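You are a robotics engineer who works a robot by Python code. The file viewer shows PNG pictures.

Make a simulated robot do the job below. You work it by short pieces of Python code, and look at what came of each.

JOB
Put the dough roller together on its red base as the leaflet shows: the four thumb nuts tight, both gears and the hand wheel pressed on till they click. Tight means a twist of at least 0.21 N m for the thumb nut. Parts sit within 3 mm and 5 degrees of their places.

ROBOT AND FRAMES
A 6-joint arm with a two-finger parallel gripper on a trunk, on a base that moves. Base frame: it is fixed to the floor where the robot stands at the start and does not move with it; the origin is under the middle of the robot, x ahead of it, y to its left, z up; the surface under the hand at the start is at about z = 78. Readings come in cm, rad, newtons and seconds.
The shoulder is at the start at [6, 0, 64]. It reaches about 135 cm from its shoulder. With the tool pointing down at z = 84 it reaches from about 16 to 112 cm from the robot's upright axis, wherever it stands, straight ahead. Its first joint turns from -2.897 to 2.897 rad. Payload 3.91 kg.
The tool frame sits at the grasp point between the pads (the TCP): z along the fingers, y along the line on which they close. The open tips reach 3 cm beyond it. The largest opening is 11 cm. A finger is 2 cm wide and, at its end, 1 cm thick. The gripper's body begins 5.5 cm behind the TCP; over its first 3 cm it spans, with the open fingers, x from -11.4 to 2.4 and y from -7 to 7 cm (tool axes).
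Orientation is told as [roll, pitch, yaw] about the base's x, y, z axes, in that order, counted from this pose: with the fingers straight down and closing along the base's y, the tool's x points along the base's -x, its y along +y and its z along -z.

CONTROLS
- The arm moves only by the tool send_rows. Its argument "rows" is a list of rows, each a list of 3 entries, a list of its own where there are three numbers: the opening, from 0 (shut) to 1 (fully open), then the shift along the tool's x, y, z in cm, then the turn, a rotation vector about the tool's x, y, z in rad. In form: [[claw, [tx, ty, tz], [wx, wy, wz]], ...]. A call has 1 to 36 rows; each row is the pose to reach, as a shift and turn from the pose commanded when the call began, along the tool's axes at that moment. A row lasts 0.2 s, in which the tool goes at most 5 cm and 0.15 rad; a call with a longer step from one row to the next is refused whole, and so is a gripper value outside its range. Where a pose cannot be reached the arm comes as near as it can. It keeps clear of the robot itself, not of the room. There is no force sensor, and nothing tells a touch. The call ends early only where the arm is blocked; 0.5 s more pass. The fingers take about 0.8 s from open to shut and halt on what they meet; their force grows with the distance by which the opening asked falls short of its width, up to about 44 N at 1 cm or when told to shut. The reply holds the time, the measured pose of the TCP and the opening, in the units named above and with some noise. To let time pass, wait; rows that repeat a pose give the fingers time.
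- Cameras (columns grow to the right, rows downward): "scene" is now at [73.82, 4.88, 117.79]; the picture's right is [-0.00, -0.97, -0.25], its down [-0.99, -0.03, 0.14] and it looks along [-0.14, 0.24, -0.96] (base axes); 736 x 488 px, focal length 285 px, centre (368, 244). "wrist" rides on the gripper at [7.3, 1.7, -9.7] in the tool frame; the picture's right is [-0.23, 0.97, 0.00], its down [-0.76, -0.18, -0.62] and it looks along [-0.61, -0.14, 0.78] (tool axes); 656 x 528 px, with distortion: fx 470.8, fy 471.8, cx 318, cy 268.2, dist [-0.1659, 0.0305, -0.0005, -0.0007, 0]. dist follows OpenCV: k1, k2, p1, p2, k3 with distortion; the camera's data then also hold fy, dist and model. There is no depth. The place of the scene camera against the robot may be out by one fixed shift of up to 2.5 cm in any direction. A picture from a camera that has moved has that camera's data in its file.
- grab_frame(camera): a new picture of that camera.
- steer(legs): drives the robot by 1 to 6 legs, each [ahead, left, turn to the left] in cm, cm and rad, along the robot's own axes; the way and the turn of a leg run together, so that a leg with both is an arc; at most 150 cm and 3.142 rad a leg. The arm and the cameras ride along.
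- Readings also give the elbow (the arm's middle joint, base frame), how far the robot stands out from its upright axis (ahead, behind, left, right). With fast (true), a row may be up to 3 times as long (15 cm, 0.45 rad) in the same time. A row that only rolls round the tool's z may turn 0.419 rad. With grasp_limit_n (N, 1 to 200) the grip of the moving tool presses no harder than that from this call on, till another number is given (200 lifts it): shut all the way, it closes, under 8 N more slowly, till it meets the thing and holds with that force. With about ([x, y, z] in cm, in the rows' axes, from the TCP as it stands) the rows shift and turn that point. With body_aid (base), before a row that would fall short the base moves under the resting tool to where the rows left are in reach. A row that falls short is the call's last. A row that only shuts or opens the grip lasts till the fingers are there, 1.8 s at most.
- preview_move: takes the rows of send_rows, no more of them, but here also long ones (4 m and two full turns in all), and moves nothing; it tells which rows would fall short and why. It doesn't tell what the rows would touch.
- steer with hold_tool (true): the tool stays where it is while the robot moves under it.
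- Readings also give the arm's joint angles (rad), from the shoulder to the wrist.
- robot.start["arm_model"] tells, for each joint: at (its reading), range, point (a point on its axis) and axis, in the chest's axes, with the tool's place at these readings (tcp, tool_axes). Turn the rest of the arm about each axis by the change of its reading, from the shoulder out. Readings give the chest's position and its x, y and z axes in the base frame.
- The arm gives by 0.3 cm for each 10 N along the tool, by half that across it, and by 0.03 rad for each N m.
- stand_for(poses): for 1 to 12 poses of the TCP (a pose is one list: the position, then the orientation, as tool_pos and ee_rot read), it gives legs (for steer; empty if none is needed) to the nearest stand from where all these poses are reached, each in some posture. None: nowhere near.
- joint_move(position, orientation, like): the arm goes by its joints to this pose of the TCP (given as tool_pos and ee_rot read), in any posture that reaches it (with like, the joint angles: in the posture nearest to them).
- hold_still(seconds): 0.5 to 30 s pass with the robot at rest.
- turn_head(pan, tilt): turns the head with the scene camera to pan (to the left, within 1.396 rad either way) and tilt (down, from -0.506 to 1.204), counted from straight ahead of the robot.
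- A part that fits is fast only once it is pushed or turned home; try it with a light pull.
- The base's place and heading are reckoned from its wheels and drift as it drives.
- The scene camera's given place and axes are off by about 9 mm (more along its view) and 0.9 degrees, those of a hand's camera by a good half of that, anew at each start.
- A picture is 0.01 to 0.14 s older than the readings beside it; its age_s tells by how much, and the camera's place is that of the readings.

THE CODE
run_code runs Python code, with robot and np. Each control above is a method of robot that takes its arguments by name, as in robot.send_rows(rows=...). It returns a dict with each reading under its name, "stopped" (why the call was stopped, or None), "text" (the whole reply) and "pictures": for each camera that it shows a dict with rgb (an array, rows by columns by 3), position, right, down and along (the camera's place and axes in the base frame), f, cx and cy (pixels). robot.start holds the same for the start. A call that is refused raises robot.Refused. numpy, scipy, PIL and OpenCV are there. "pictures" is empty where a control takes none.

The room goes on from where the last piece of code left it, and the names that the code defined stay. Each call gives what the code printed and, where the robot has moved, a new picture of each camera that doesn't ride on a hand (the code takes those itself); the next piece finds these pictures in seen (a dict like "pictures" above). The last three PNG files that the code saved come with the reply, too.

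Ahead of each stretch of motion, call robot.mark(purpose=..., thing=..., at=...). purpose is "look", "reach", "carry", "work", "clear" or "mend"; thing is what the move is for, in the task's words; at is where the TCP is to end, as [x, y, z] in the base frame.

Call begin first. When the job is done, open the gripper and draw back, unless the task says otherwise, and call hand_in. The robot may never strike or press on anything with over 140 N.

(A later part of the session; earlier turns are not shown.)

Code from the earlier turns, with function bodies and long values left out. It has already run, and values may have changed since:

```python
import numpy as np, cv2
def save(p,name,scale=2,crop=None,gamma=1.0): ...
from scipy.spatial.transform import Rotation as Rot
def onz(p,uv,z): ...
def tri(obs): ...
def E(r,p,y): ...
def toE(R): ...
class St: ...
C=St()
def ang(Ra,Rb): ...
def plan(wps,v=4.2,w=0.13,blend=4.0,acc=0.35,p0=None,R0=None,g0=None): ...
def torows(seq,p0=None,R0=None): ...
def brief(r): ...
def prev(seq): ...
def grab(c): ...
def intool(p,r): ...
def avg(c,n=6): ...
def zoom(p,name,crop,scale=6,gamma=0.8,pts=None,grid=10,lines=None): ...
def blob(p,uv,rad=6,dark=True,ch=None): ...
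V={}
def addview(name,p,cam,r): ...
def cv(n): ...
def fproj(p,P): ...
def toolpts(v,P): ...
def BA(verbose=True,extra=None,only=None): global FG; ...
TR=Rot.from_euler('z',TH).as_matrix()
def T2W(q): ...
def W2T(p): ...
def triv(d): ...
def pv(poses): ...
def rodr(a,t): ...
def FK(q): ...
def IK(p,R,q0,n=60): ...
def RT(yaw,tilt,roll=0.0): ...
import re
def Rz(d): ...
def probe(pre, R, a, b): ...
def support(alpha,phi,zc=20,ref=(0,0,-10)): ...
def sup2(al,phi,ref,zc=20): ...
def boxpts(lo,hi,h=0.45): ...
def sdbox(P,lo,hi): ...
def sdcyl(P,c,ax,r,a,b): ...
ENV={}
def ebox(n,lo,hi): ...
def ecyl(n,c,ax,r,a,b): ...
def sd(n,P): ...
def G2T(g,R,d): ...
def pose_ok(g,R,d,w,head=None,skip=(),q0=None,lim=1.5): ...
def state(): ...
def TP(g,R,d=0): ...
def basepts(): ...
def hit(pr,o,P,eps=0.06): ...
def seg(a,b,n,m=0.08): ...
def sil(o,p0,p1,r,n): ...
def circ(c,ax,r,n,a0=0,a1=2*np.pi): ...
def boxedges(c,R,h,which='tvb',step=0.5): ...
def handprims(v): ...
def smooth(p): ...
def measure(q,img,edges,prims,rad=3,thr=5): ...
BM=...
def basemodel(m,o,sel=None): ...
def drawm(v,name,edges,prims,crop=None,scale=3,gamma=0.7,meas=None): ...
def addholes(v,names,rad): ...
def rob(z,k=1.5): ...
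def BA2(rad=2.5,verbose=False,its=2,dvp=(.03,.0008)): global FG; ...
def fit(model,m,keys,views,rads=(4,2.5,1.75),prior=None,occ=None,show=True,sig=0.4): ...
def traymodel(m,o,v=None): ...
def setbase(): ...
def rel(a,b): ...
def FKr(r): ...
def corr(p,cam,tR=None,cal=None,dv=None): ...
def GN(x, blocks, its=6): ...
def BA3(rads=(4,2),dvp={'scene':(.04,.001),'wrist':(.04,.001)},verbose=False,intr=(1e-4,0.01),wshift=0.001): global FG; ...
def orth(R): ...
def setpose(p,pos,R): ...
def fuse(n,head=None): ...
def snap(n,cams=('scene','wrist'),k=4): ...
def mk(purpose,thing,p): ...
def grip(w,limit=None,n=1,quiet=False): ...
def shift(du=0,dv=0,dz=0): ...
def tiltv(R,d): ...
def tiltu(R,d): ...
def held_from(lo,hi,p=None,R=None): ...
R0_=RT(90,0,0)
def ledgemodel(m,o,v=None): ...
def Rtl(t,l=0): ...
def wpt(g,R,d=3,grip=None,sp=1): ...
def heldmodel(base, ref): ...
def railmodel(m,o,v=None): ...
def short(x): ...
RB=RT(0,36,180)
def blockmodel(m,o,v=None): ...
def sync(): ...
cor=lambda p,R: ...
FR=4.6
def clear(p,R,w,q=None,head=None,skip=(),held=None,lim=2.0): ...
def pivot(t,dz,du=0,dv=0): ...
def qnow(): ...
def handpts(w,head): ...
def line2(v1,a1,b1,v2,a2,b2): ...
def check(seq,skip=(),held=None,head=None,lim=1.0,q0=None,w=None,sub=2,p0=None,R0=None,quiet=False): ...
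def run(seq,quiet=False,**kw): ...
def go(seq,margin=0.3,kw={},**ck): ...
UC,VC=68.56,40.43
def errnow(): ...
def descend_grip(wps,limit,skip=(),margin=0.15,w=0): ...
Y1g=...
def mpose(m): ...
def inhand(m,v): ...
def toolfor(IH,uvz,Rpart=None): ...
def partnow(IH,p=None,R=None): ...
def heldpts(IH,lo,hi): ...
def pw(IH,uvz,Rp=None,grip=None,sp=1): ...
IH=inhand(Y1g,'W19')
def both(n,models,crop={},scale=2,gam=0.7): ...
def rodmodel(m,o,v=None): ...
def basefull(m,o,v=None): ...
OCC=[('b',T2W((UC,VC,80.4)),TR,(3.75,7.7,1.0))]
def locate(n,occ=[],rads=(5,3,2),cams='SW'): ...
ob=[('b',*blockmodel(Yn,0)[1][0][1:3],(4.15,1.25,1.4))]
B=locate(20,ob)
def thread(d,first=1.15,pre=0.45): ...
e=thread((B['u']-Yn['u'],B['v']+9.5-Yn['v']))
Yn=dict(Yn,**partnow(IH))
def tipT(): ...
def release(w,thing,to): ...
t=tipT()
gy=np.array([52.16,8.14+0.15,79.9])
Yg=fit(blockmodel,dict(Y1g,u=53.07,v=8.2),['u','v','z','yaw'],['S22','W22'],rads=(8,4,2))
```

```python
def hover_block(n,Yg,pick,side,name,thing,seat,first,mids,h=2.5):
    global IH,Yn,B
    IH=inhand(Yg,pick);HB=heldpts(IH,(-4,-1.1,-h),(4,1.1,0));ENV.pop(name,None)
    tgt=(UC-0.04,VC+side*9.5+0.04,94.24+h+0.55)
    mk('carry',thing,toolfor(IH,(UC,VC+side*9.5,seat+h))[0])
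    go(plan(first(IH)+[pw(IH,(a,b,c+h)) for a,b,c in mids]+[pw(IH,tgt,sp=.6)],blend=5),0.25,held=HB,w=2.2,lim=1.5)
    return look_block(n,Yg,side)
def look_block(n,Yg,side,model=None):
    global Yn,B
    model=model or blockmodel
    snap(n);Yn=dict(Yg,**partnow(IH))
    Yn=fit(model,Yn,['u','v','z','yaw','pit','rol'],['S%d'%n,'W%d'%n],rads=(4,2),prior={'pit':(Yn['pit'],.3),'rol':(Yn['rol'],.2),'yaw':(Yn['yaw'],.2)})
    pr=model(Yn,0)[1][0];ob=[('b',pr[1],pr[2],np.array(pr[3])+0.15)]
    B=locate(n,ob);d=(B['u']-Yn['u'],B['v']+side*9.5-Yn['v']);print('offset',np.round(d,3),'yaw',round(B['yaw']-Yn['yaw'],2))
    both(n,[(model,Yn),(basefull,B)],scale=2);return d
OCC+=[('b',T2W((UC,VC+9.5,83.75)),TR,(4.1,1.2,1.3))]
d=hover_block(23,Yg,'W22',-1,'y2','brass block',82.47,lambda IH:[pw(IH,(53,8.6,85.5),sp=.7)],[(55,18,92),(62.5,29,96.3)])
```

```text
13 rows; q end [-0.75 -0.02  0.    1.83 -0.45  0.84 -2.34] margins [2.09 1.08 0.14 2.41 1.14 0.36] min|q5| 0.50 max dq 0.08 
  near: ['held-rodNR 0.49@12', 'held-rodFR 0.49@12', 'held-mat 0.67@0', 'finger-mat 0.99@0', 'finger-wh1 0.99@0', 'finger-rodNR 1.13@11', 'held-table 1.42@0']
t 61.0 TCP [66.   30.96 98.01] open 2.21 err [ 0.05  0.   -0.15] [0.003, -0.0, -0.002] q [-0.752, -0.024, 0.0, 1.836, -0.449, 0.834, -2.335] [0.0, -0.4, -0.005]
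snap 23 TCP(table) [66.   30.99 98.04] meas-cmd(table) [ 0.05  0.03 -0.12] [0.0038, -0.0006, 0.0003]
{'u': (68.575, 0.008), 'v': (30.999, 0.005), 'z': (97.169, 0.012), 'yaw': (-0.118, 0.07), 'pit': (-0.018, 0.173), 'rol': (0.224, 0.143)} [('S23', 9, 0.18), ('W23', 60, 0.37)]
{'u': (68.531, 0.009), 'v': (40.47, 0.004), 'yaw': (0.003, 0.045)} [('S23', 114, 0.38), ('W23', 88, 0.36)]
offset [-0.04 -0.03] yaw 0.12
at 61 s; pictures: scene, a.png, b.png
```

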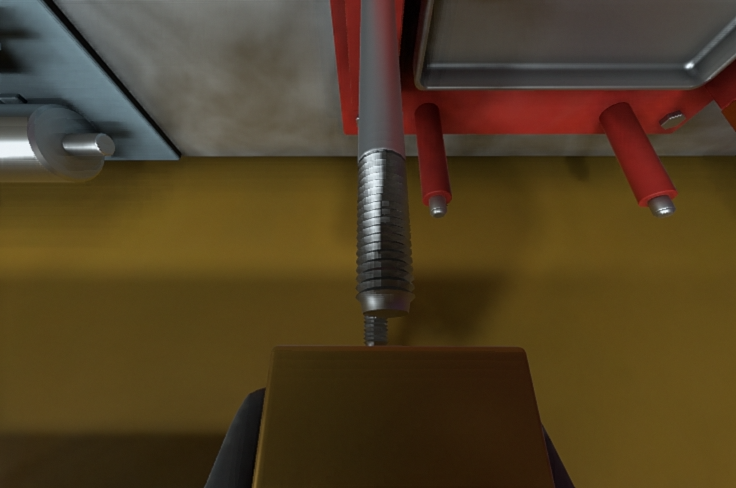

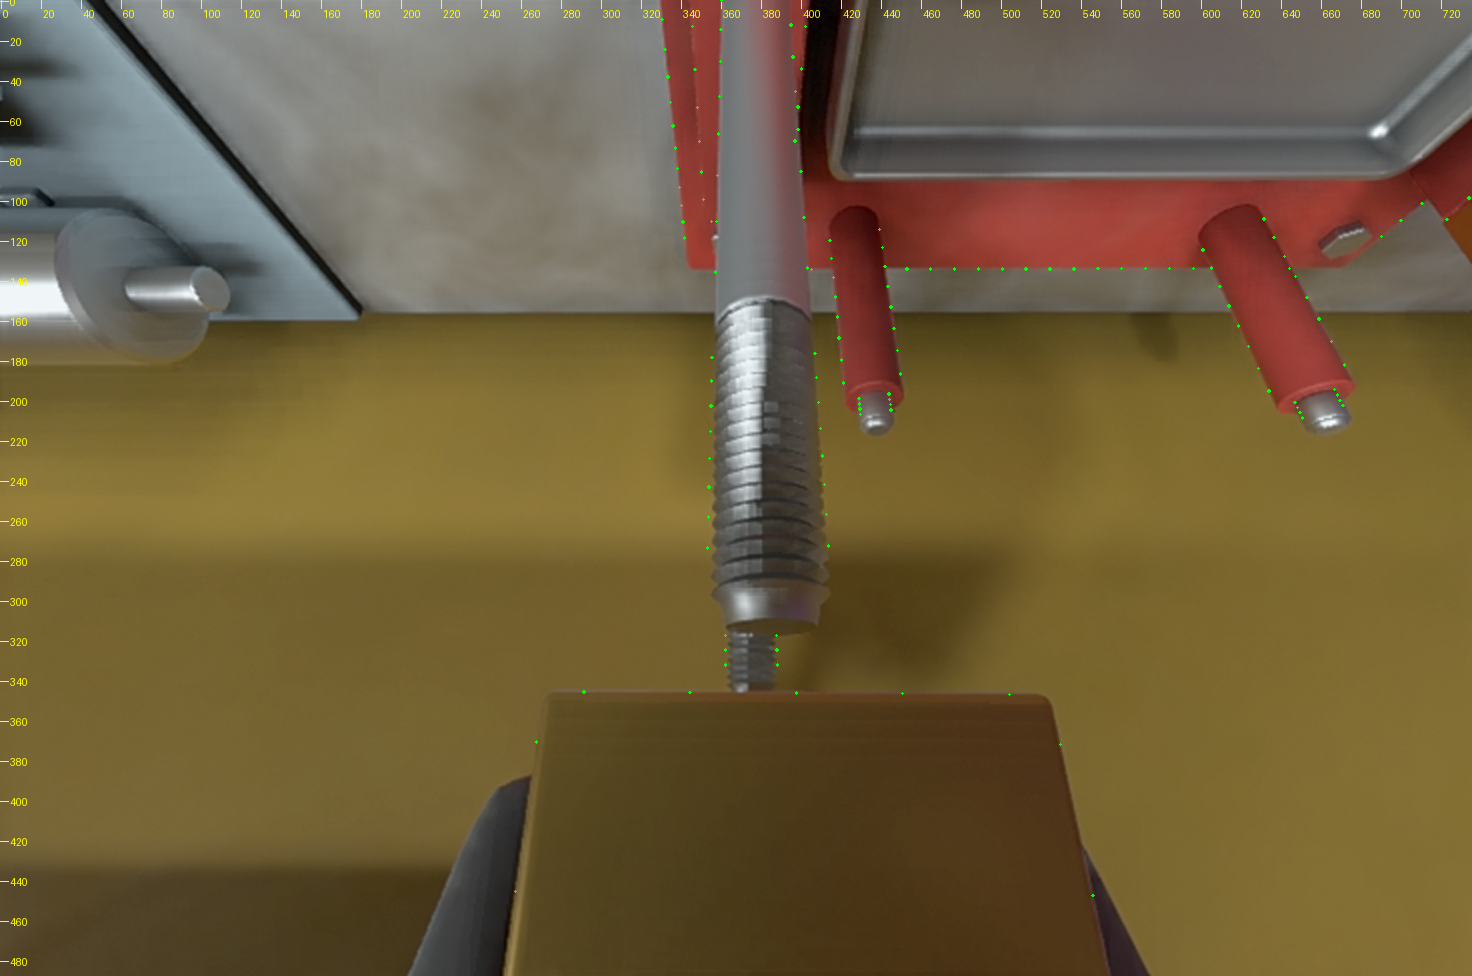

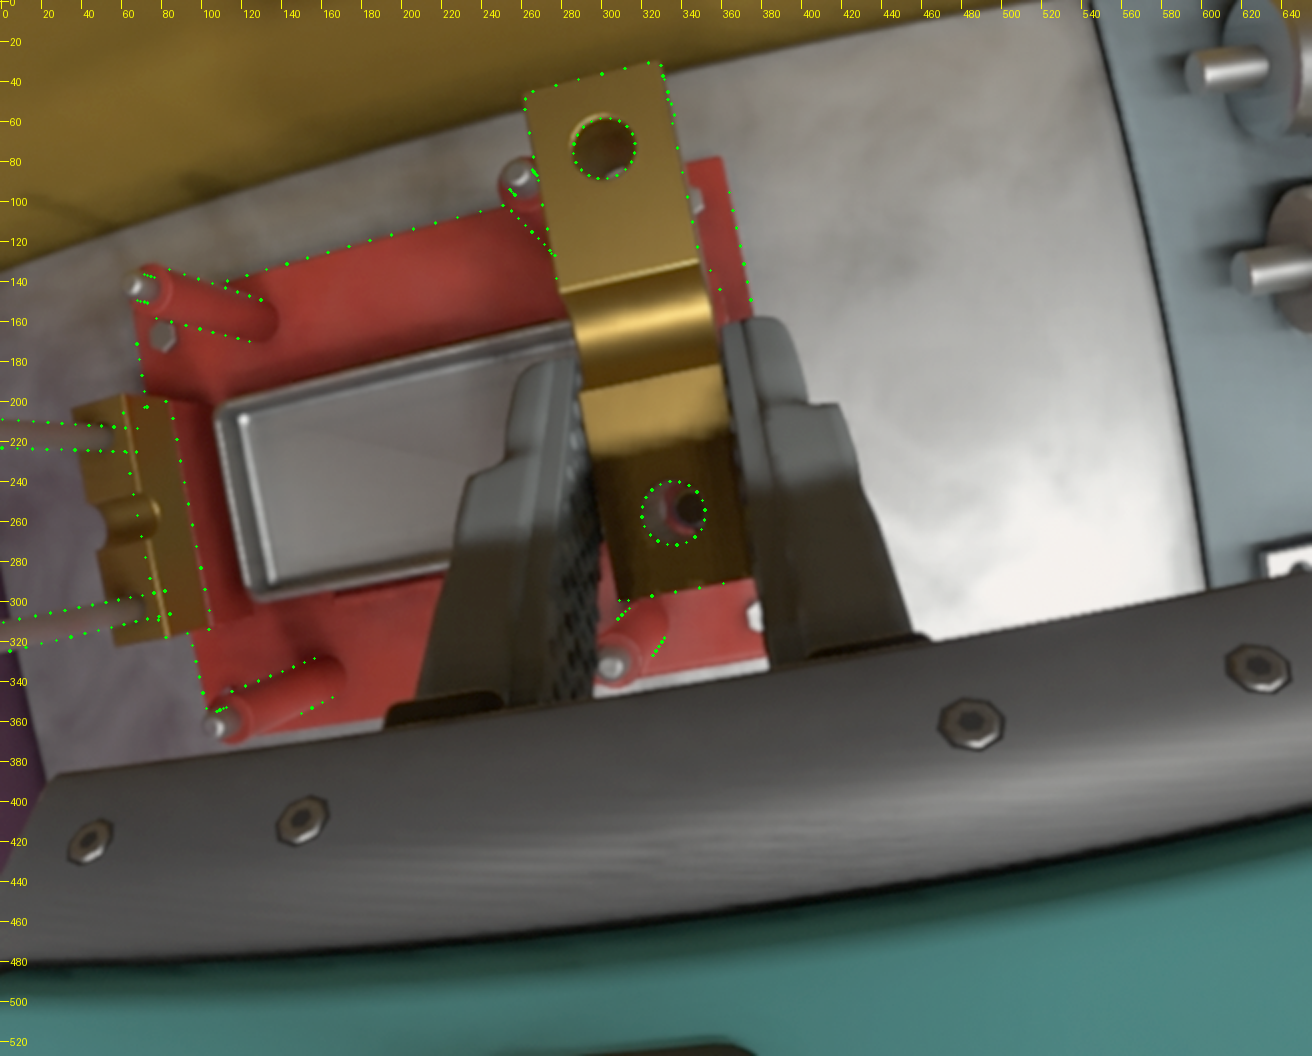

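```python
def slide(d,seat,h,skip):
    e=thread(d)
    if e[2]>0.2: raise RuntimeError('did not start on the rods')
    zt=seat+h-partnow(IH,C.p,C.R)['z']
    go(plan([(shift(0,0,zt+0.6),None,None,0.55),(shift(0,0,zt+0.05),None,None,0.15)],blend=0.3),0.3,w=2.2,skip=skip,lim=1.3)
slide(d,82.47,2.5,['pedR']);snap(24)
save(V['S24']['p'],'a.png',1,gamma=0.7)
def rollermodel(m,o,v=None):
    R=TR@Rot.from_euler('ZX',[m['yaw'],m['rol']],degrees=True).as_matrix();c=T2W((m['u'],m['v'],m['z']));f=lambda y:c+R[:,1]*y;ax=R[:,1];L=m['L']
    E_=sil(o,f(-L+.3),f(L-.3),m['r'],24)+sil(o,f(L+.2),f(L+m['sl']-.1),m['ra'],8)+sil(o,f(-L-m['sr']+.1),f(-L-.2),m['ra'],8)+sil(o,f(-L-m['sr']-m['sp']+.3),f(-L-m['sr']-.1),m['rp'],4)
    E_+=[circ(f(L),ax,m['r'],40),circ(f(-L),ax,m['r'],40),circ(f(L+m['sl']),ax,m['ra'],14),circ(f(-L-m['sr']-m['sp']),ax,m['rp']*0.75,10)]
    return E_,[('c',f(-L),f(L),m['r']),('c',f(-L-m['sr']),f(L+m['sl']),m['ra']),('c',f(-L-m['sr']-m['sp']),f(0),m['rp'])]
WR=dict(u=69.6,v=2.85,z=81.3,yaw=0,rol=0,L=8.2,r=2.45,sl=2.4,ra=0.6,sr=2.6,sp=1.3,rp=0.4)
pocc=lambda *ns:[('b',T2W((ENV[n][1]+ENV[n][2])/2),TR,(ENV[n][2]-ENV[n][1])/2+0.1) for n in ns]
o1=pocc('wh1','wh2','w1')+[('c',T2W((76.1,-5.5,81.3)),T2W((76.1,11.2,81.3)),2.5)]
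WR=fit(rollermodel,WR,['u','v','z','yaw','L','r','sl','ra','sr','sp','rp'],['S2','S4','S5','W0','W23','S18'],occ=o1+[('b',T2W((53,10.4,80)),TR,(4.1,3.5,1.4))],rads=(5,3,2))
SR=fit(rollermodel,dict(WR,u=76.1),['u','v','z','yaw','L','r','sl','ra','sr','sp','rp'],['S2','S4','S5','W0','W23','S23'],occ=pocc('wh1','wh2','w1')+rollermodel(WR,np.zeros(3))[1],rads=(5,3,2))
drawm('W0','b.png',rollermodel(WR,cv('W0')['position'])[0]+rollermodel(SR,cv('W0')['position'])[0],rollermodel(WR,np.zeros(3))[1]+rollermodel(SR,np.zeros(3))[1],crop=(330,0,600,150),scale=5)
drawm('S5','c.png',rollermodel(WR,cv('S5')['position'])[0]+rollermodel(SR,cv('S5')['position'])[0],rollermodel(WR,np.zeros(3))[1]+rollermodel(SR,np.zeros(3))[1],crop=(570,230,736,460),scale=5)
```

```text
t 62.7 TCP [65.89 30.85 96.96] open 2.21 err [-0.02 -0.08 -0.05] [0.004, -0.003, -0.0] q [-0.752, -0.023, 0.0, 1.854, -0.456, 0.813, -2.323] [0.0, -0.4, -0.005]
7 rows; q end [-0.75  0.03  0.    2.   -0.57  0.64 -2.17] margins [2.11 1.45 0.56 2.29 1.2  0.68] min|q5| 0.64 max dq 0.03 
  near: ['finger-rodNR 0.67@2', 'rail-rodNR 0.72@4']
t 64.5 TCP [66.03 30.94 85.89] open 2.21 err [ 0.13  0.02 -0.  ] [0.004, -0.003, -0.0] q [-0.752, 0.03, 0.0, 2.007, -0.571, 0.637, -2.169] [0.0, -0.4, -0.005]
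snap 24 TCP(table) [65.98 30.96 85.89] meas-cmd(table) [ 0.08  0.04 -0.01] [0.0043, -0.0015, 0.0008]
{'u': (69.614, 0.009), 'v': (3.14, 0.01), 'z': (81.231, 0.016), 'yaw': (-0.004, 0.057), 'L': (8.165, 0.01), 'r': (2.327, 0.008), 'sl': (2.17, 0.022), 'ra': (0.222, 0.013), 'sr': (2.664, 0.707), 'sp': (1.379, 0.707), 'rp': (0.171, 0.021)} [('S2', 165, 0.22), ('S4', 166, 0.2), ('S5', 61, 0.71), ('W0', 116, 0.24), ('W23', 20, 0.55), ('S18', 58, 0.59)]
{'u': (76.189, 0.011), 'v': (3.191, 0.013), 'z': (81.275, 0.017), 'yaw': (0.149, 0.051), 'L': (8.063, 0.012), 'r': (2.384, 0.007), 'sl': (2.178, 0.032), 'ra': (0.216, 0.009), 'sr': (2.73, 0.707), 'sp': (1.441, 0.707), 'rp': (0.186, 0.024)} [('S2', 162, 0.29), ('S4', 155, 0.31), ('S5', 75, 0.47), ('W0', 157, 0.33), ('W23', 39, 0.69), ('S23', 60, 0.73)]
at 65 s; pictures: scene, a.png, b.png, c.png
```

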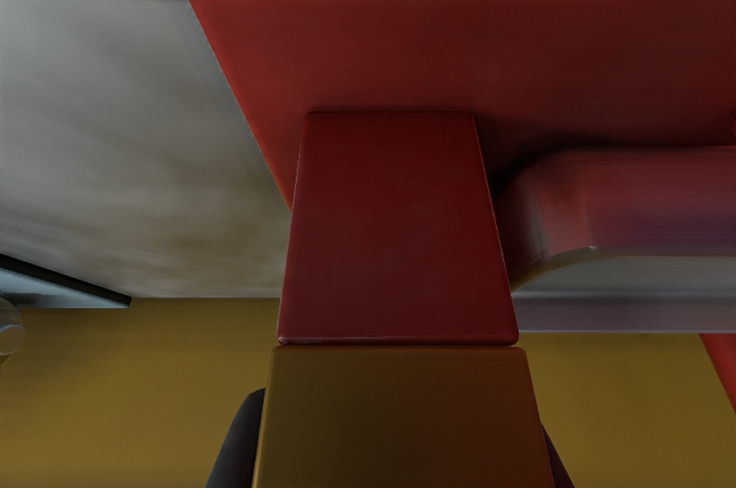

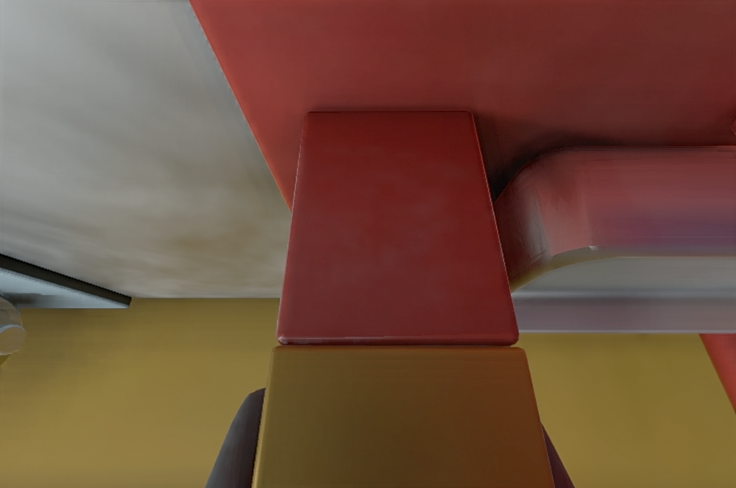

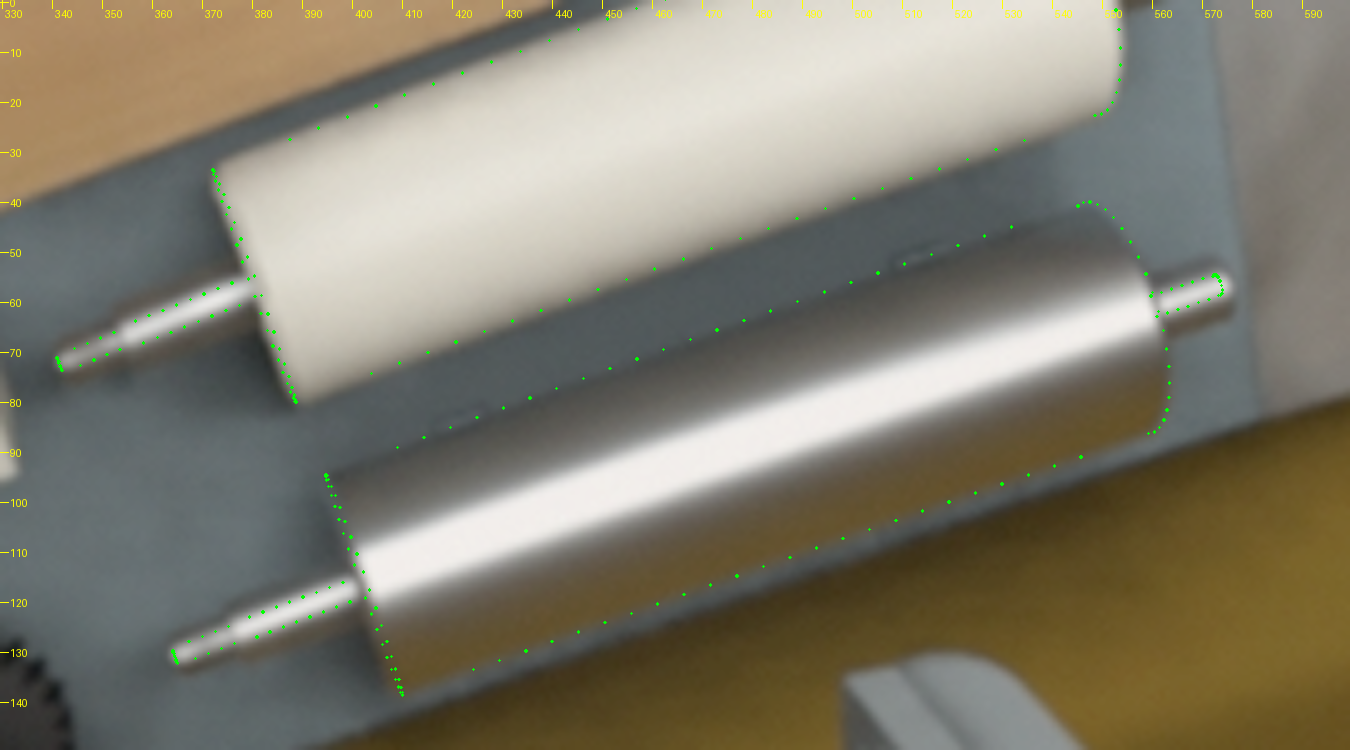

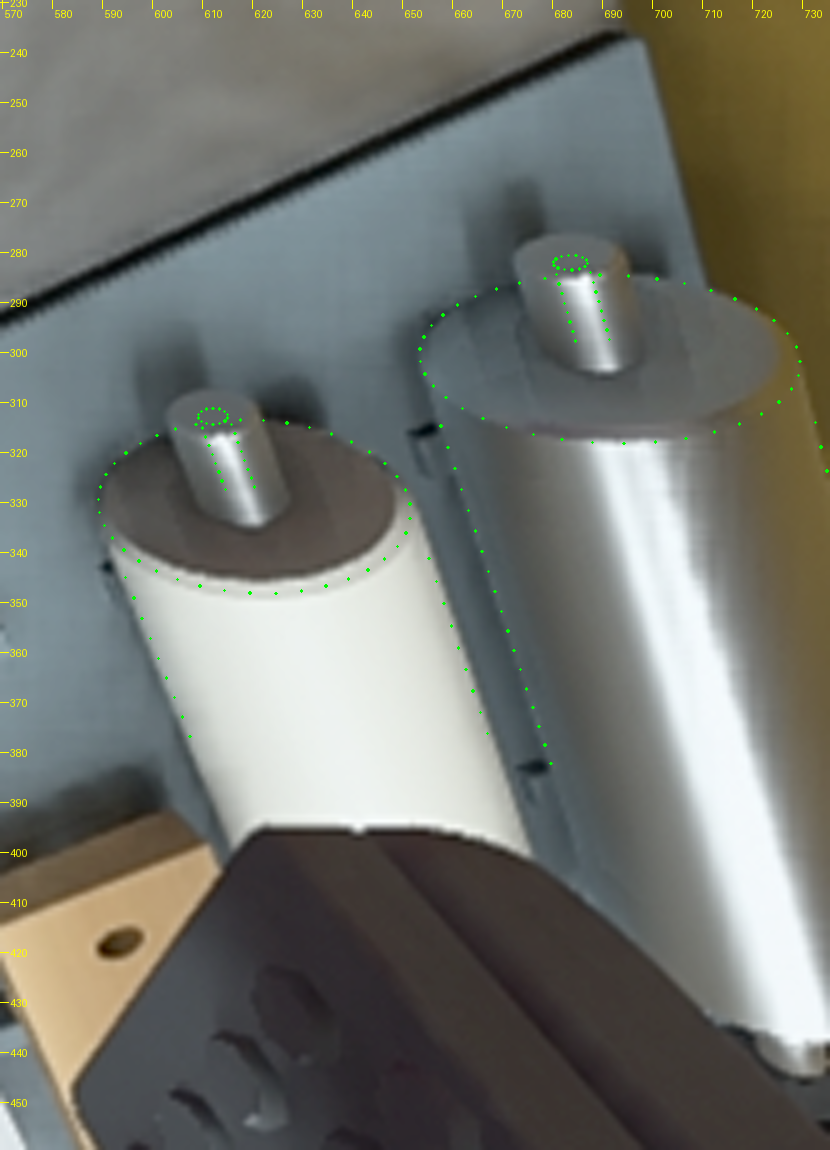

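```python
def pv(poses):
    ps=[([55,30,100],E(0,-0.4,0.16)@Rz(-120)),([60,20,100],E(0,0,0.1)@Rz(-40))]+list(poses)
    t=robot.preview_move(rows=torows([(np.array(p,float),R,C.g) for p,R in ps]))['text']
    return re.sub(r'\(row (\d+):',lambda m:'(row %d:'%(int(m.group(1))-2),t)
for al,ref in ((90,(0,0,-7)),(80,(0,0,-6)),(70,(0,0,-5)),(60,(0,0,-4)),(45,(0,0,0)),(30,(0,0,2)),(95,(0,0,-9)),(100,(0,0,-10)),(0,(0,0,2))): sup2(al,90,ref)
for phi in(70,60): sup2(80,phi,(2,-5,-6))
for al in(40,50): sup2(al,0,(1,0,2))
for v,uvs in dict(S20=[(10,155.5),(480,156)],S23=[(200,156),(700,155)],S18=[(400,326.5),(510,327)],S21=[(520,297.5),(550,297.5)],W20=[(170,80),(255,54)],W23=[(5,133),(250,58),(470,9)]).items():
    print(v,[W2T(onz(cv(v),uv,78.02))[:2] for uv in uvs])
print('ledge back',[W2T(onz(cv('S0'),uv,110.4)) for uv in[(200,50),(60,103)]],'corner',line2('S20',(523,160),(612,487),'W20',(163,78),(45,0)))
```

```text
90 90 (0, 0, -7) [ 0. -1.  0.] None row 1: joint 6 at its end (1 is at the shoulder); short by 17.1 cm and 2.321
90 80 (0, 0, -6) [ 0.   -0.98  0.17] None row 1: joint 6 at its end (1 is at the shoulder); short by 17.1 cm and 2.321
90 70 (0, 0, -5) [ 0.   -0.94  0.34] None row 1: joint 6 at its end (1 is at the shoulder); short by 17.1 cm and 2.321
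90 60 (0, 0, -4) [ 0.   -0.87  0.5 ] None row 1: joint 6 at its end (1 is at the shoulder); short by 17.1 cm and 2.321
90 45 (0, 0, 0) [ 0.   -0.71  0.71] None row 1: joint 6 at its end (1 is at the shoulder); short by 17.1 cm and 2.321
90 30 (0, 0, 2) [ 0.   -0.5   0.87] None row 1: joint 6 at its end (1 is at the shoulder); short by 17.1 cm and 2.321
90 95 (0, 0, -9) [ 0.   -1.   -0.09] None row 1: joint 6 at its end (1 is at the shoulder); short by 17.1 cm and 2.321
90 100 (0, 0, -10) [ 0.   -0.98 -0.17] None row 1: joint 6 at its end (1 is at the shoulder); short by 17.1 cm and 2.321
90 0 (0, 0, 2) [ 0. -0.  1.] None row 1: joint 6 at its end (1 is at the shoulder); short by 17.1 cm and 2.321
70 80 (2, -5, -6) [ 0.34 -0.93  0.17] None row 1: joint 6 at its end (1 is at the shoulder); short by 17.6 cm and 2.496
60 80 (2, -5, -6) [ 0.49 -0.85  0.17] None row 1: joint 6 at its end (1 is at the shoulder); short by 17.9 cm and 2.583
0 40 (1, 0, 2) [0.64 0.   0.77] None row 1: joint 6 at its end (1 is at the shoulder); short by 19.3 cm and 3.072
0 50 (1, 0, 2) [0.77 0.   0.64] None row 1: joint 6 at its end (1 is at the shoulder); short by 19.3 cm and 3.072
S20 [array([80.99, 18.57]), array([80.85, 58.99])]
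S23 [array([80.79, 16.46]), array([80.76, 58.66])]
S18 [array([80.28, 16.1 ]), array([80.2 , 29.24])]
S21 [array([80.52, 59.73]), array([80.46, 61.66])]
W20 [array([80.81, 61.69]), array([81.  , 54.87])]
W23 [array([80.97, 58.8 ]), array([80.81, 36.51]), array([80.78, 20.38])]
ledge back [array([ 80.86,  -1.16, 110.4 ]), array([ 80.88,   4.99, 110.4 ])] corner [array([83.09, 64.07, 76.46]), array([ 80.49,  62.12, 100.1 ])]
at 65 s; pictures: scene
```

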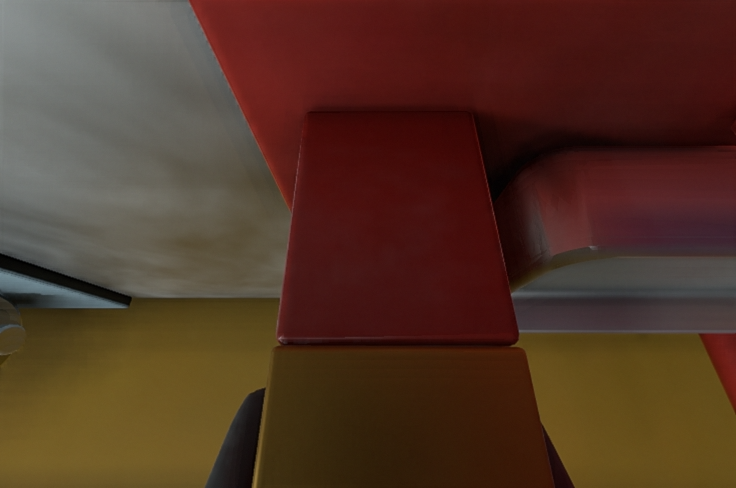

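```python
import inspect, time
ebox('brR',(UC-4,VC-10.6,82.4),(UC+4,VC-8.4,85))
print(tipT(),C.g*11)
release(3.3,'right brass block',C.p+T2W((-5,0,6.5)))
snap(25)
save(V['S25']['p'],'a.png',2,gamma=0.8);save(V['W25']['p'],'b.png',2,gamma=0.8)
for k,e in ENV.items(): print(k,e[0],np.round(e[1],2),np.round(e[2],2))
print(FR)
print(OCC)
```

```text
[67.67 30.93 83.46] 0.0
t 65.1 TCP [66.01 30.92 85.84] open 3.28 err [ 0.1  -0.01 -0.05] [0.004, 0.001, 0.001] q [-0.752, 0.03, 0.0, 2.007, -0.571, 0.637, -2.171] [0.0, -0.4, -0.005]
snap 25 TCP(table) [65.96 30.94 85.84] meas-cmd(table) [ 0.05  0.01 -0.05] [0.0036, 0.0007, 0.0014]
table b [ 48.3 -36.2  70. ] [81.   62.   78.05]
mat b [ 48.5 -34.4  78. ] [80.8 15.2 78.8]
wall b [  80.7 -100.     0. ] [100. 100. 200.]
lwall b [-100.    61.8    0. ] [100.  80. 200.]
ledge b [ 70.22  -7.2  108.86] [ 81.    36.92 110.9 ]
sheet0 b [ 70.3  -5.3 110.5] [ 81.   34.8 113.5]
sheet1 b [ 70.88  -5.3  113.5 ] [ 81.   34.8 116.5]
sheet2 b [ 71.46  -5.3  116.5 ] [ 81.   34.8 119.5]
sheet3 b [ 72.04  -5.3  119.5 ] [ 81.   34.8 122.5]
sheet4 b [ 72.62  -5.3  122.5 ] [ 81.   34.8 125.5]
sheet5 b [ 73.2  -5.3 125.5] [ 81.   34.8 128.5]
sheet6 b [ 73.78  -5.3  128.5 ] [ 81.   34.8 131.5]
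sheet7 b [ 74.36  -5.3  131.5 ] [ 81.   34.8 134.5]
sheet8 b [ 74.94  -5.3  134.5 ] [ 81.   34.8 137.5]
plate b [60.1 28.9 78. ] [77.1  51.9  79.55]
pedR b [64.56 29.85 79.  ] [72.56 32.01 82.5 ]
rodNR c [65.34 30.51 82.  ] [66.18 31.35 94.3 ]
postNR c [61.11 33.63 79.  ] [62.71 35.23 86.2 ]
pinNR c [61.51 34.03 86.  ] [62.31 34.83 87.3 ]
rodFR c [70.94 30.51 82.  ] [71.78 31.35 94.3 ]
postFR c [74.41 33.63 79.  ] [76.01 35.23 86.2 ]
pinFR c [74.81 34.03 86.  ] [75.61 34.83 87.3 ]
pedL b [64.56 48.85 79.  ] [72.56 51.01 82.5 ]
rodNL c [65.34 49.51 82.  ] [66.18 50.35 94.3 ]
postNL c [61.11 45.63 79.  ] [62.71 47.23 86.2 ]
pinNL c [61.51 46.03 86.  ] [62.31 46.83 87.3 ]
rodFL c [70.94 49.51 82.  ] [71.78 50.35 94.3 ]
postFL c [74.41 45.63 79.  ] [76.01 47.23 86.2 ]
pinFL c [74.81 46.03 86.  ] [75.61 46.83 87.3 ]
wh1 b [49.06  2.54 78.8 ] [57.06  4.74 83.77]
r1 b [49.06 -6.47 78.8 ] [57.06 -4.27 80.57]
r2 b [ 49.06 -10.97  78.8 ] [57.06 -8.77 80.57]
wh2 b [ 68.1 -18.5  78.8] [ 70.3 -10.4  83.8]
steel c [73.55 -5.7  78.9 ] [78.45 11.2  83.8 ]
steelax c [75.5  -9.2  80.85] [76.5  13.5  81.85]
white c [67.05 -5.7  78.9 ] [71.95 11.2  83.8 ]
whiteax c [69.   -9.2  80.85] [70.   13.5  81.85]
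n1 c [54.91 -3.28 78.8 ] [58.01 -0.18 80.5 ]
n2 c [ 49.68 -22.19  78.8 ] [ 52.78 -19.09  80.5 ]
n3 c [ 50.31 -28.97  78.8 ] [ 53.41 -25.87  80.5 ]
n4 c [ 49.68 -32.6   78.8 ] [ 52.78 -29.5   80.5 ]
blue c [ 49.77 -17.7   78.8 ] [ 55.27 -12.2   80.25]
black c [ 74.15 -17.21  78.8 ] [ 79.65 -11.71  80.25]
stub c [ 76.   -15.36  80.  ] [ 77.8  -13.56  82.3 ]
wheel c [ 69.18 -30.87  78.8 ] [ 79.08 -20.97  80.4 ]
handle c [ 73.2 -22.9  80. ] [ 75.  -21.1  84.5]
w1 b [ 61.6 -12.3  80. ] [66.7   2.8  80.75]
w2 b [ 61.7 -30.5  80. ] [ 66.8  -15.4   80.75]
b1 b [58.7 -7.5 79.8] [60.5 13.6 80.3]
b2 b [ 58.2 -29.   79.8] [60.2 -7.8 80.3]
tray b [64.99 32.92 79.5 ] [72.19 47.92 81.3 ]
brL b [64.56 48.83 82.4 ] [72.56 51.03 85.  ]
brR b [64.56 29.83 82.4 ] [72.56 32.03 85.  ]
4.6
[('b', array([61.08, 51.03, 80.4 ]), array([[ 0.99, -0.16,  0.  ],
       [ 0.16,  0.99,  0.  ],
       [ 0.  ,  0.  ,  1.  ]]), (3.75, 7.7, 1.0)), ('b', array([59.54, 60.41, 83.75]), array([[ 0.99, -0.16,  0.  ],
       [ 0.16,  0.99,  0.  ],
       [ 0.  ,  0.  ,  1.  ]]), (4.1, 1.2, 1.3))]
at 65 s; pictures: scene, a.png, b.png
```

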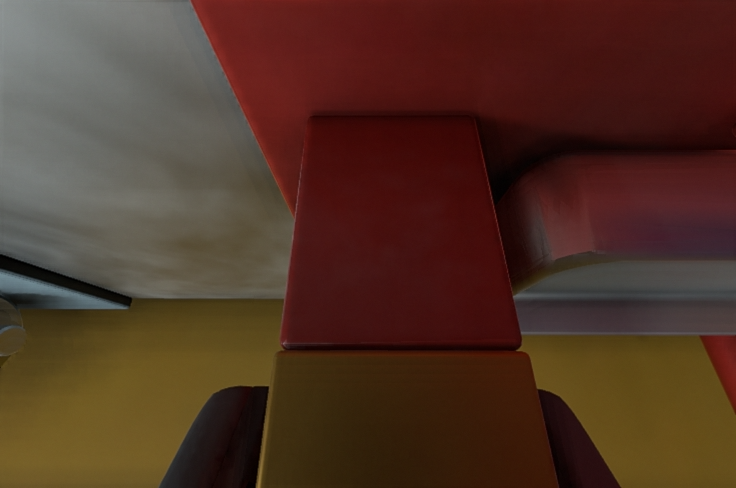

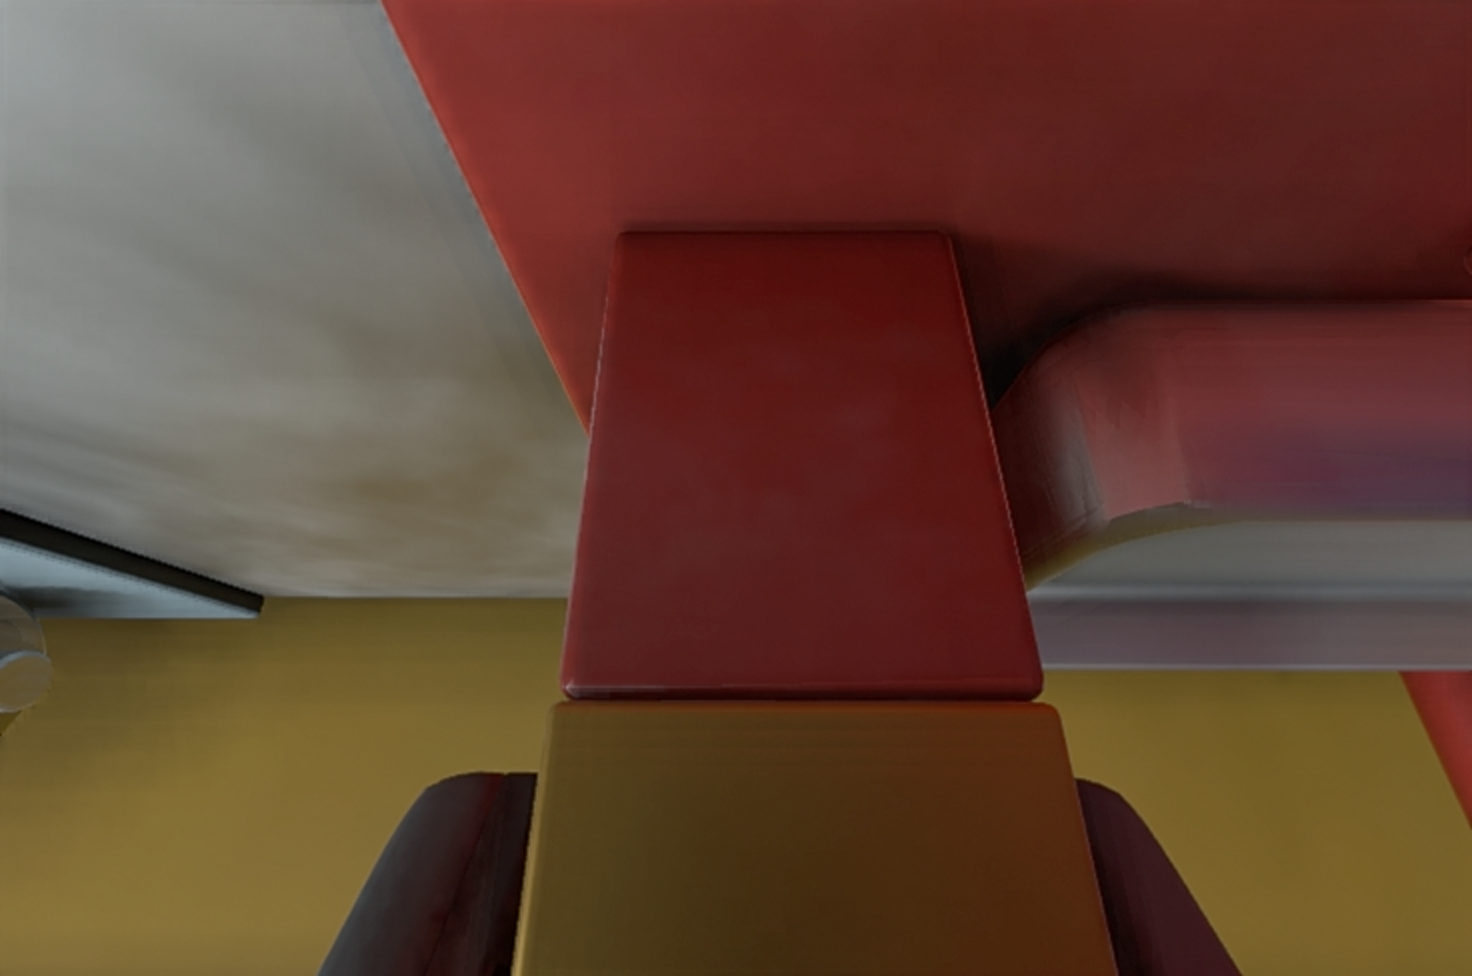

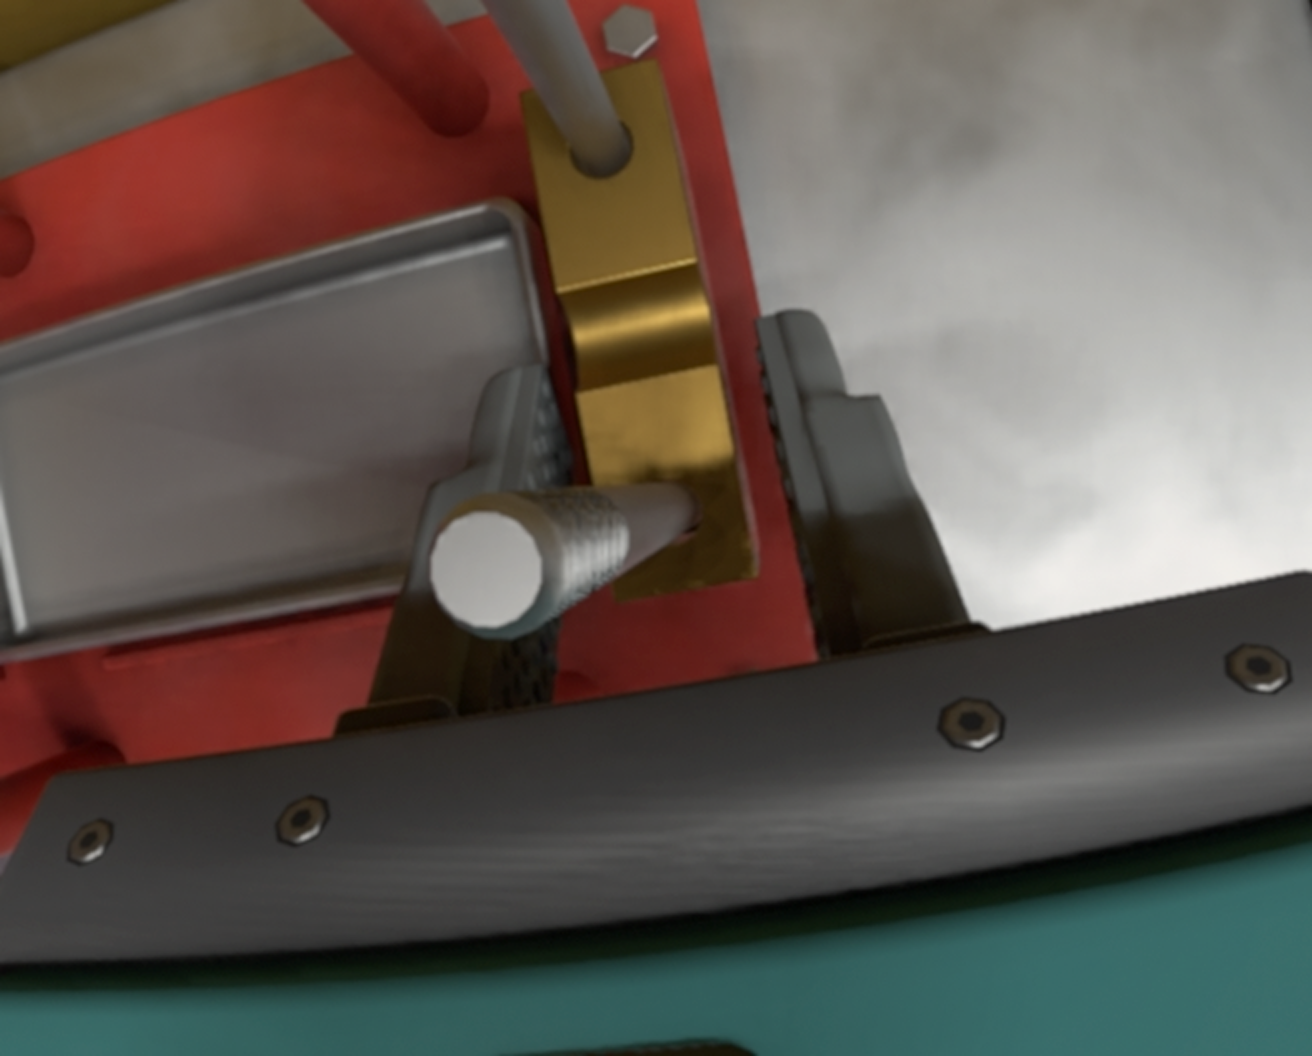

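```python
OCC.append(('b',T2W((UC,VC-9.5,83.75)),TR,(4.1,1.2,1.3)))
ecyl('steel',(76.18,81.25),1,2.4,3.15-8.2,3.15+8.2);ecyl('steelax',(76.18,81.25),1,.66,3.15-12.3,3.15+10.4)
ecyl('white',(69.62,81.25),1,2.4,3.15-8.2,3.15+8.2);ecyl('whiteax',(69.62,81.25),1,.66,3.15-12.3,3.15+10.4)
print(np.round(TR.T@R0_,2)); print(WR,SR)
for l in (0,5,10,15):
    for t in (11,13,15):
        print('pick l',l,'t',t,short(pose_ok((76.18,3.15,81.25),Rtl(t,l),2.6,5.15,skip=('steel','steelax'),q0=[-.1,0,0,1.8,0,1.1,-1.5])))
for l in (0,5,10,15,20):
    for t in (0,10,20,30,40):
        print('place l',l,'t',t,short(pose_ok((UC,VC,84.9),Rtl(t,l),2.6,5.6,q0=[-.7,0,0,1.8,0,1.1,-1.5])))
```

```text
[[-0. -1.  0.]
 [-1.  0.  0.]
 [ 0.  0. -1.]]
{'u': np.float64(69.61368026700696), 'v': np.float64(3.139867240829768), 'z': np.float64(81.23053251596045), 'yaw': np.float64(-0.0044980215633071445), 'rol': 0, 'L': np.float64(8.16486563342375), 'r': np.float64(2.3270774894840307), 'sl': np.float64(2.170172277863208), 'ra': np.float64(0.22203767288631235), 'sr': np.float64(2.664241676498608), 'sp': np.float64(1.3789827922720572), 'rp': np.float64(0.17054283675538062)} {'u': np.float64(76.18857177040613), 'v': np.float64(3.190897960678461), 'z': np.float64(81.27486648955681), 'yaw': np.float64(0.14901235471937932), 'rol': 0, 'L': np.float64(8.062804151199968), 'r': np.float64(2.384324403352244), 'sl': np.float64(2.178103786062414), 'ra': np.float64(0.2158147003207975), 'sr': np.float64(2.7303931010634357), 'sp': np.float64(1.4407510894599929), 'rp': np.float64(0.1861123466301504)}
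pick l 0 t 11 ([-0.23, 0.16, 0.0, 1.82, -0.01, 0.97, -1.5], [('forearm-ledge', -0.68), ('finger-white', 0.18), ('rail-wall', 0.37), ('forearm-sheet0', 0.83), ('finger-wall', 0.92)])
pick l 0 t 13 ([-0.23, 0.15, 0.0, 1.84, -0.02, 0.92, -1.5], [('forearm-ledge', -0.25), ('finger-white', 0.05), ('rail-wall', 0.69), ('finger-wall', 0.93), ('finger-mat', 1.21)])
pick l 0 t 15 ([-0.23, 0.14, 0.0, 1.86, -0.02, 0.88, -1.5], [('finger-white', -0.07), ('forearm-ledge', 0.24), ('finger-wall', 0.94), ('rail-wall', 1.01), ('finger-mat', 1.09)])
pick l 5 t 11 ([-0.26, 0.16, 0.0, 1.82, -0.13, 0.98, -1.41], [('forearm-ledge', -0.62), ('finger-white', 0.14), ('rail-wall', 0.33), ('finger-wall', 0.9), ('forearm-sheet0', 0.9)])
pick l 5 t 13 ([-0.26, 0.15, 0.0, 1.84, -0.13, 0.94, -1.4], [('forearm-ledge', -0.19), ('finger-white', 0.02), ('rail-wall', 0.64), ('finger-wall', 0.91), ('finger-mat', 1.12)])
pick l 5 t 15 ([-0.26, 0.14, 0.0, 1.86, -0.14, 0.9, -1.39], [('finger-white', -0.09), ('forearm-ledge', 0.31), ('finger-wall', 0.92), ('rail-wall', 0.95), ('finger-mat', 1.01)])
pick l 10 t 11 ([-0.29, 0.17, 0.0, 1.82, -0.23, 1.0, -1.32], [('forearm-ledge', -0.44), ('finger-white', 0.1), ('rail-wall', 0.27), ('finger-wall', 0.88), ('forearm-sheet0', 1.1)])
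pick l 10 t 13 ([-0.29, 0.16, 0.0, 1.84, -0.25, 0.96, -1.3], [('finger-white', -0.01), ('forearm-ledge', 0.01), ('rail-wall', 0.57), ('finger-wall', 0.89), ('finger-mat', 1.04)])
pick l 10 t 15 ([-0.29, 0.15, 0.0, 1.85, -0.26, 0.92, -1.29], [('finger-white', -0.11), ('forearm-ledge', 0.5), ('rail-wall', 0.87), ('finger-wall', 0.9), ('finger-mat', 0.93)])
pick l 15 t 11 ([-0.31, 0.18, 0.0, 1.82, -0.34, 1.02, -1.23], [('forearm-ledge', -0.11), ('finger-white', 0.06), ('rail-wall', 0.2), ('finger-wall', 0.87), ('finger-mat', 1.09)])
pick l 15 t 13 ([-0.32, 0.17, 0.0, 1.83, -0.35, 0.99, -1.21], [('finger-white', -0.04), ('forearm-ledge', 0.35), ('rail-wall', 0.49), ('finger-wall', 0.87), ('finger-mat', 0.97)])
pick l 15 t 15 ([-0.32, 0.16, 0.0, 1.85, -0.37, 0.95, -1.19], [('finger-white', -0.13), ('rail-wall', 0.78), ('forearm-ledge', 0.8), ('finger-mat', 0.85), ('finger-wall', 0.88)])
place l 0 t 0 ([-0.75, 0.29, 0.0, 1.57, -0.0, 1.28, -0.99], [('forearm-ledge', -0.69), ('head-rodNL', -0.32), ('head-rodFL', -0.32), ('wrist-ledge', 0.38), ('forearm-sheet0', 1.39)])
place l 0 t 10 ([-0.78, 0.24, 0.0, 1.65, -0.11, 1.11, -0.91], [('head-rodNL', -0.33), ('head-rodFL', 1.14)])
place l 0 t 20 ([-0.81, 0.19, 0.0, 1.73, -0.26, 0.95, -0.8], [('head-rodNL', -0.35)])
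place l 0 t 30 ([-0.84, 0.15, 0.0, 1.82, -0.45, 0.8, -0.64], [('head-rodNL', -0.37), ('finger-tray', 1.31)])
place l 0 t 40 ([-0.88, 0.12, 0.0, 1.89, -0.72, 0.69, -0.39], [('head-rodNL', 0.03), ('finger-tray', 0.81), ('head-pinNL', 1.26)])
place l 5 t 0 ([-0.77, 0.31, 0.0, 1.55, -0.07, 1.33, -0.95], [('head-rodNL', -0.32), ('head-rodFL', -0.32), ('forearm-ledge', 0.9)])
place l 5 t 10 ([-0.8, 0.26, 0.0, 1.63, -0.19, 1.17, -0.86], [('head-rodNL', -0.37), ('head-rodFL', 0.84)])
place l 5 t 20 ([-0.83, 0.21, 0.0, 1.71, -0.33, 1.02, -0.74], [('head-rodNL', -0.26)])
place l 5 t 30 ([-0.87, 0.17, 0.0, 1.79, -0.52, 0.89, -0.57], [('head-rodNL', -0.29), ('finger-tray', 1.24)])
place l 5 t 40 ([-0.9, 0.15, 0.0, 1.87, -0.77, 0.79, -0.34], [('head-rodNL', -0.31), ('finger-tray', 0.75), ('head-pinNL', 1.1)])
place l 10 t 0 ([-0.79, 0.33, 0.0, 1.52, -0.14, 1.39, -0.91], [('head-rodNL', -0.32), ('head-rodFL', -0.32)])
place l 10 t 10 ([-0.82, 0.28, 0.0, 1.6, -0.26, 1.24, -0.82], [('head-rodNL', -0.18), ('head-rodFL', 0.6)])
place l 10 t 20 ([-0.85, 0.23, 0.0, 1.68, -0.4, 1.1, -0.69], [('head-rodNL', -0.31), ('head-rodFL', 1.48)])
place l 10 t 30 ([-0.89, 0.2, 0.0, 1.76, -0.58, 0.98, -0.52], [('head-rodNL', -0.32), ('finger-tray', 1.17)])
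place l 10 t 40 ([-0.92, 0.17, 0.0, 1.84, -0.81, 0.89, -0.3], [('head-rodNL', -0.3), ('finger-tray', 0.68), ('head-pinNL', 1.02)])
place l 15 t 0 ([-0.81, 0.35, 0.0, 1.5, -0.21, 1.45, -0.88], [('head-rodNL', -0.32), ('head-rodFL', -0.32)])
place l 15 t 10 ([-0.84, 0.3, 0.0, 1.58, -0.32, 1.31, -0.78], [('head-rodNL', -0.37), ('head-rodFL', 0.39)])
place l 15 t 20 ([-0.87, 0.26, 0.0, 1.66, -0.46, 1.18, -0.64], [('head-rodNL', -0.28), ('head-rodFL', 1.16)])
place l 15 t 30 ([-0.91, 0.22, 0.0, 1.74, -0.63, 1.07, -0.48], [('head-rodNL', -0.23), ('finger-tray', 1.1)])
place l 15 t 40 ([-0.94, 0.2, 0.0, 1.81, -0.84, 0.99, -0.27], [('head-rodNL', -0.29), ('finger-tray', 0.63), ('head-pinNL', 0.95), ('head-brL', 1.25)])
place l 20 t 0 ([-0.83, 0.37, 0.0, 1.48, -0.27, 1.51, -0.86], [('head-rodNL', -0.32), ('head-rodFL', -0.32)])
place l 20 t 10 ([-0.86, 0.33, 0.0, 1.56, -0.38, 1.38, -0.75], [('head-rodNL', -0.38), ('head-rodFL', 0.31)])
place l 20 t 20 ([-0.89, 0.28, 0.0, 1.63, -0.52, 1.25, -0.61], [('head-rodNL', -0.39), ('head-rodFL', 0.91)])
place l 20 t 30 ([-0.92, 0.25, 0.0, 1.71, -0.68, 1.15, -0.44], [('head-rodNL', -0.37), ('finger-tray', 1.04), ('head-brL', 1.17), ('rail-pinNL', 1.43)])
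place l 20 t 40 ([-0.95, 0.23, 0.0, 1.78, -0.86, 1.08, -0.24], [('head-rodNL', -0.35), ('head-brL', 0.48), ('finger-tray', 0.57), ('rail-pinNL', 0.84), ('head-pinNL', 0.96)])
at 65 s; pictures: none, as the robot has not moved
```

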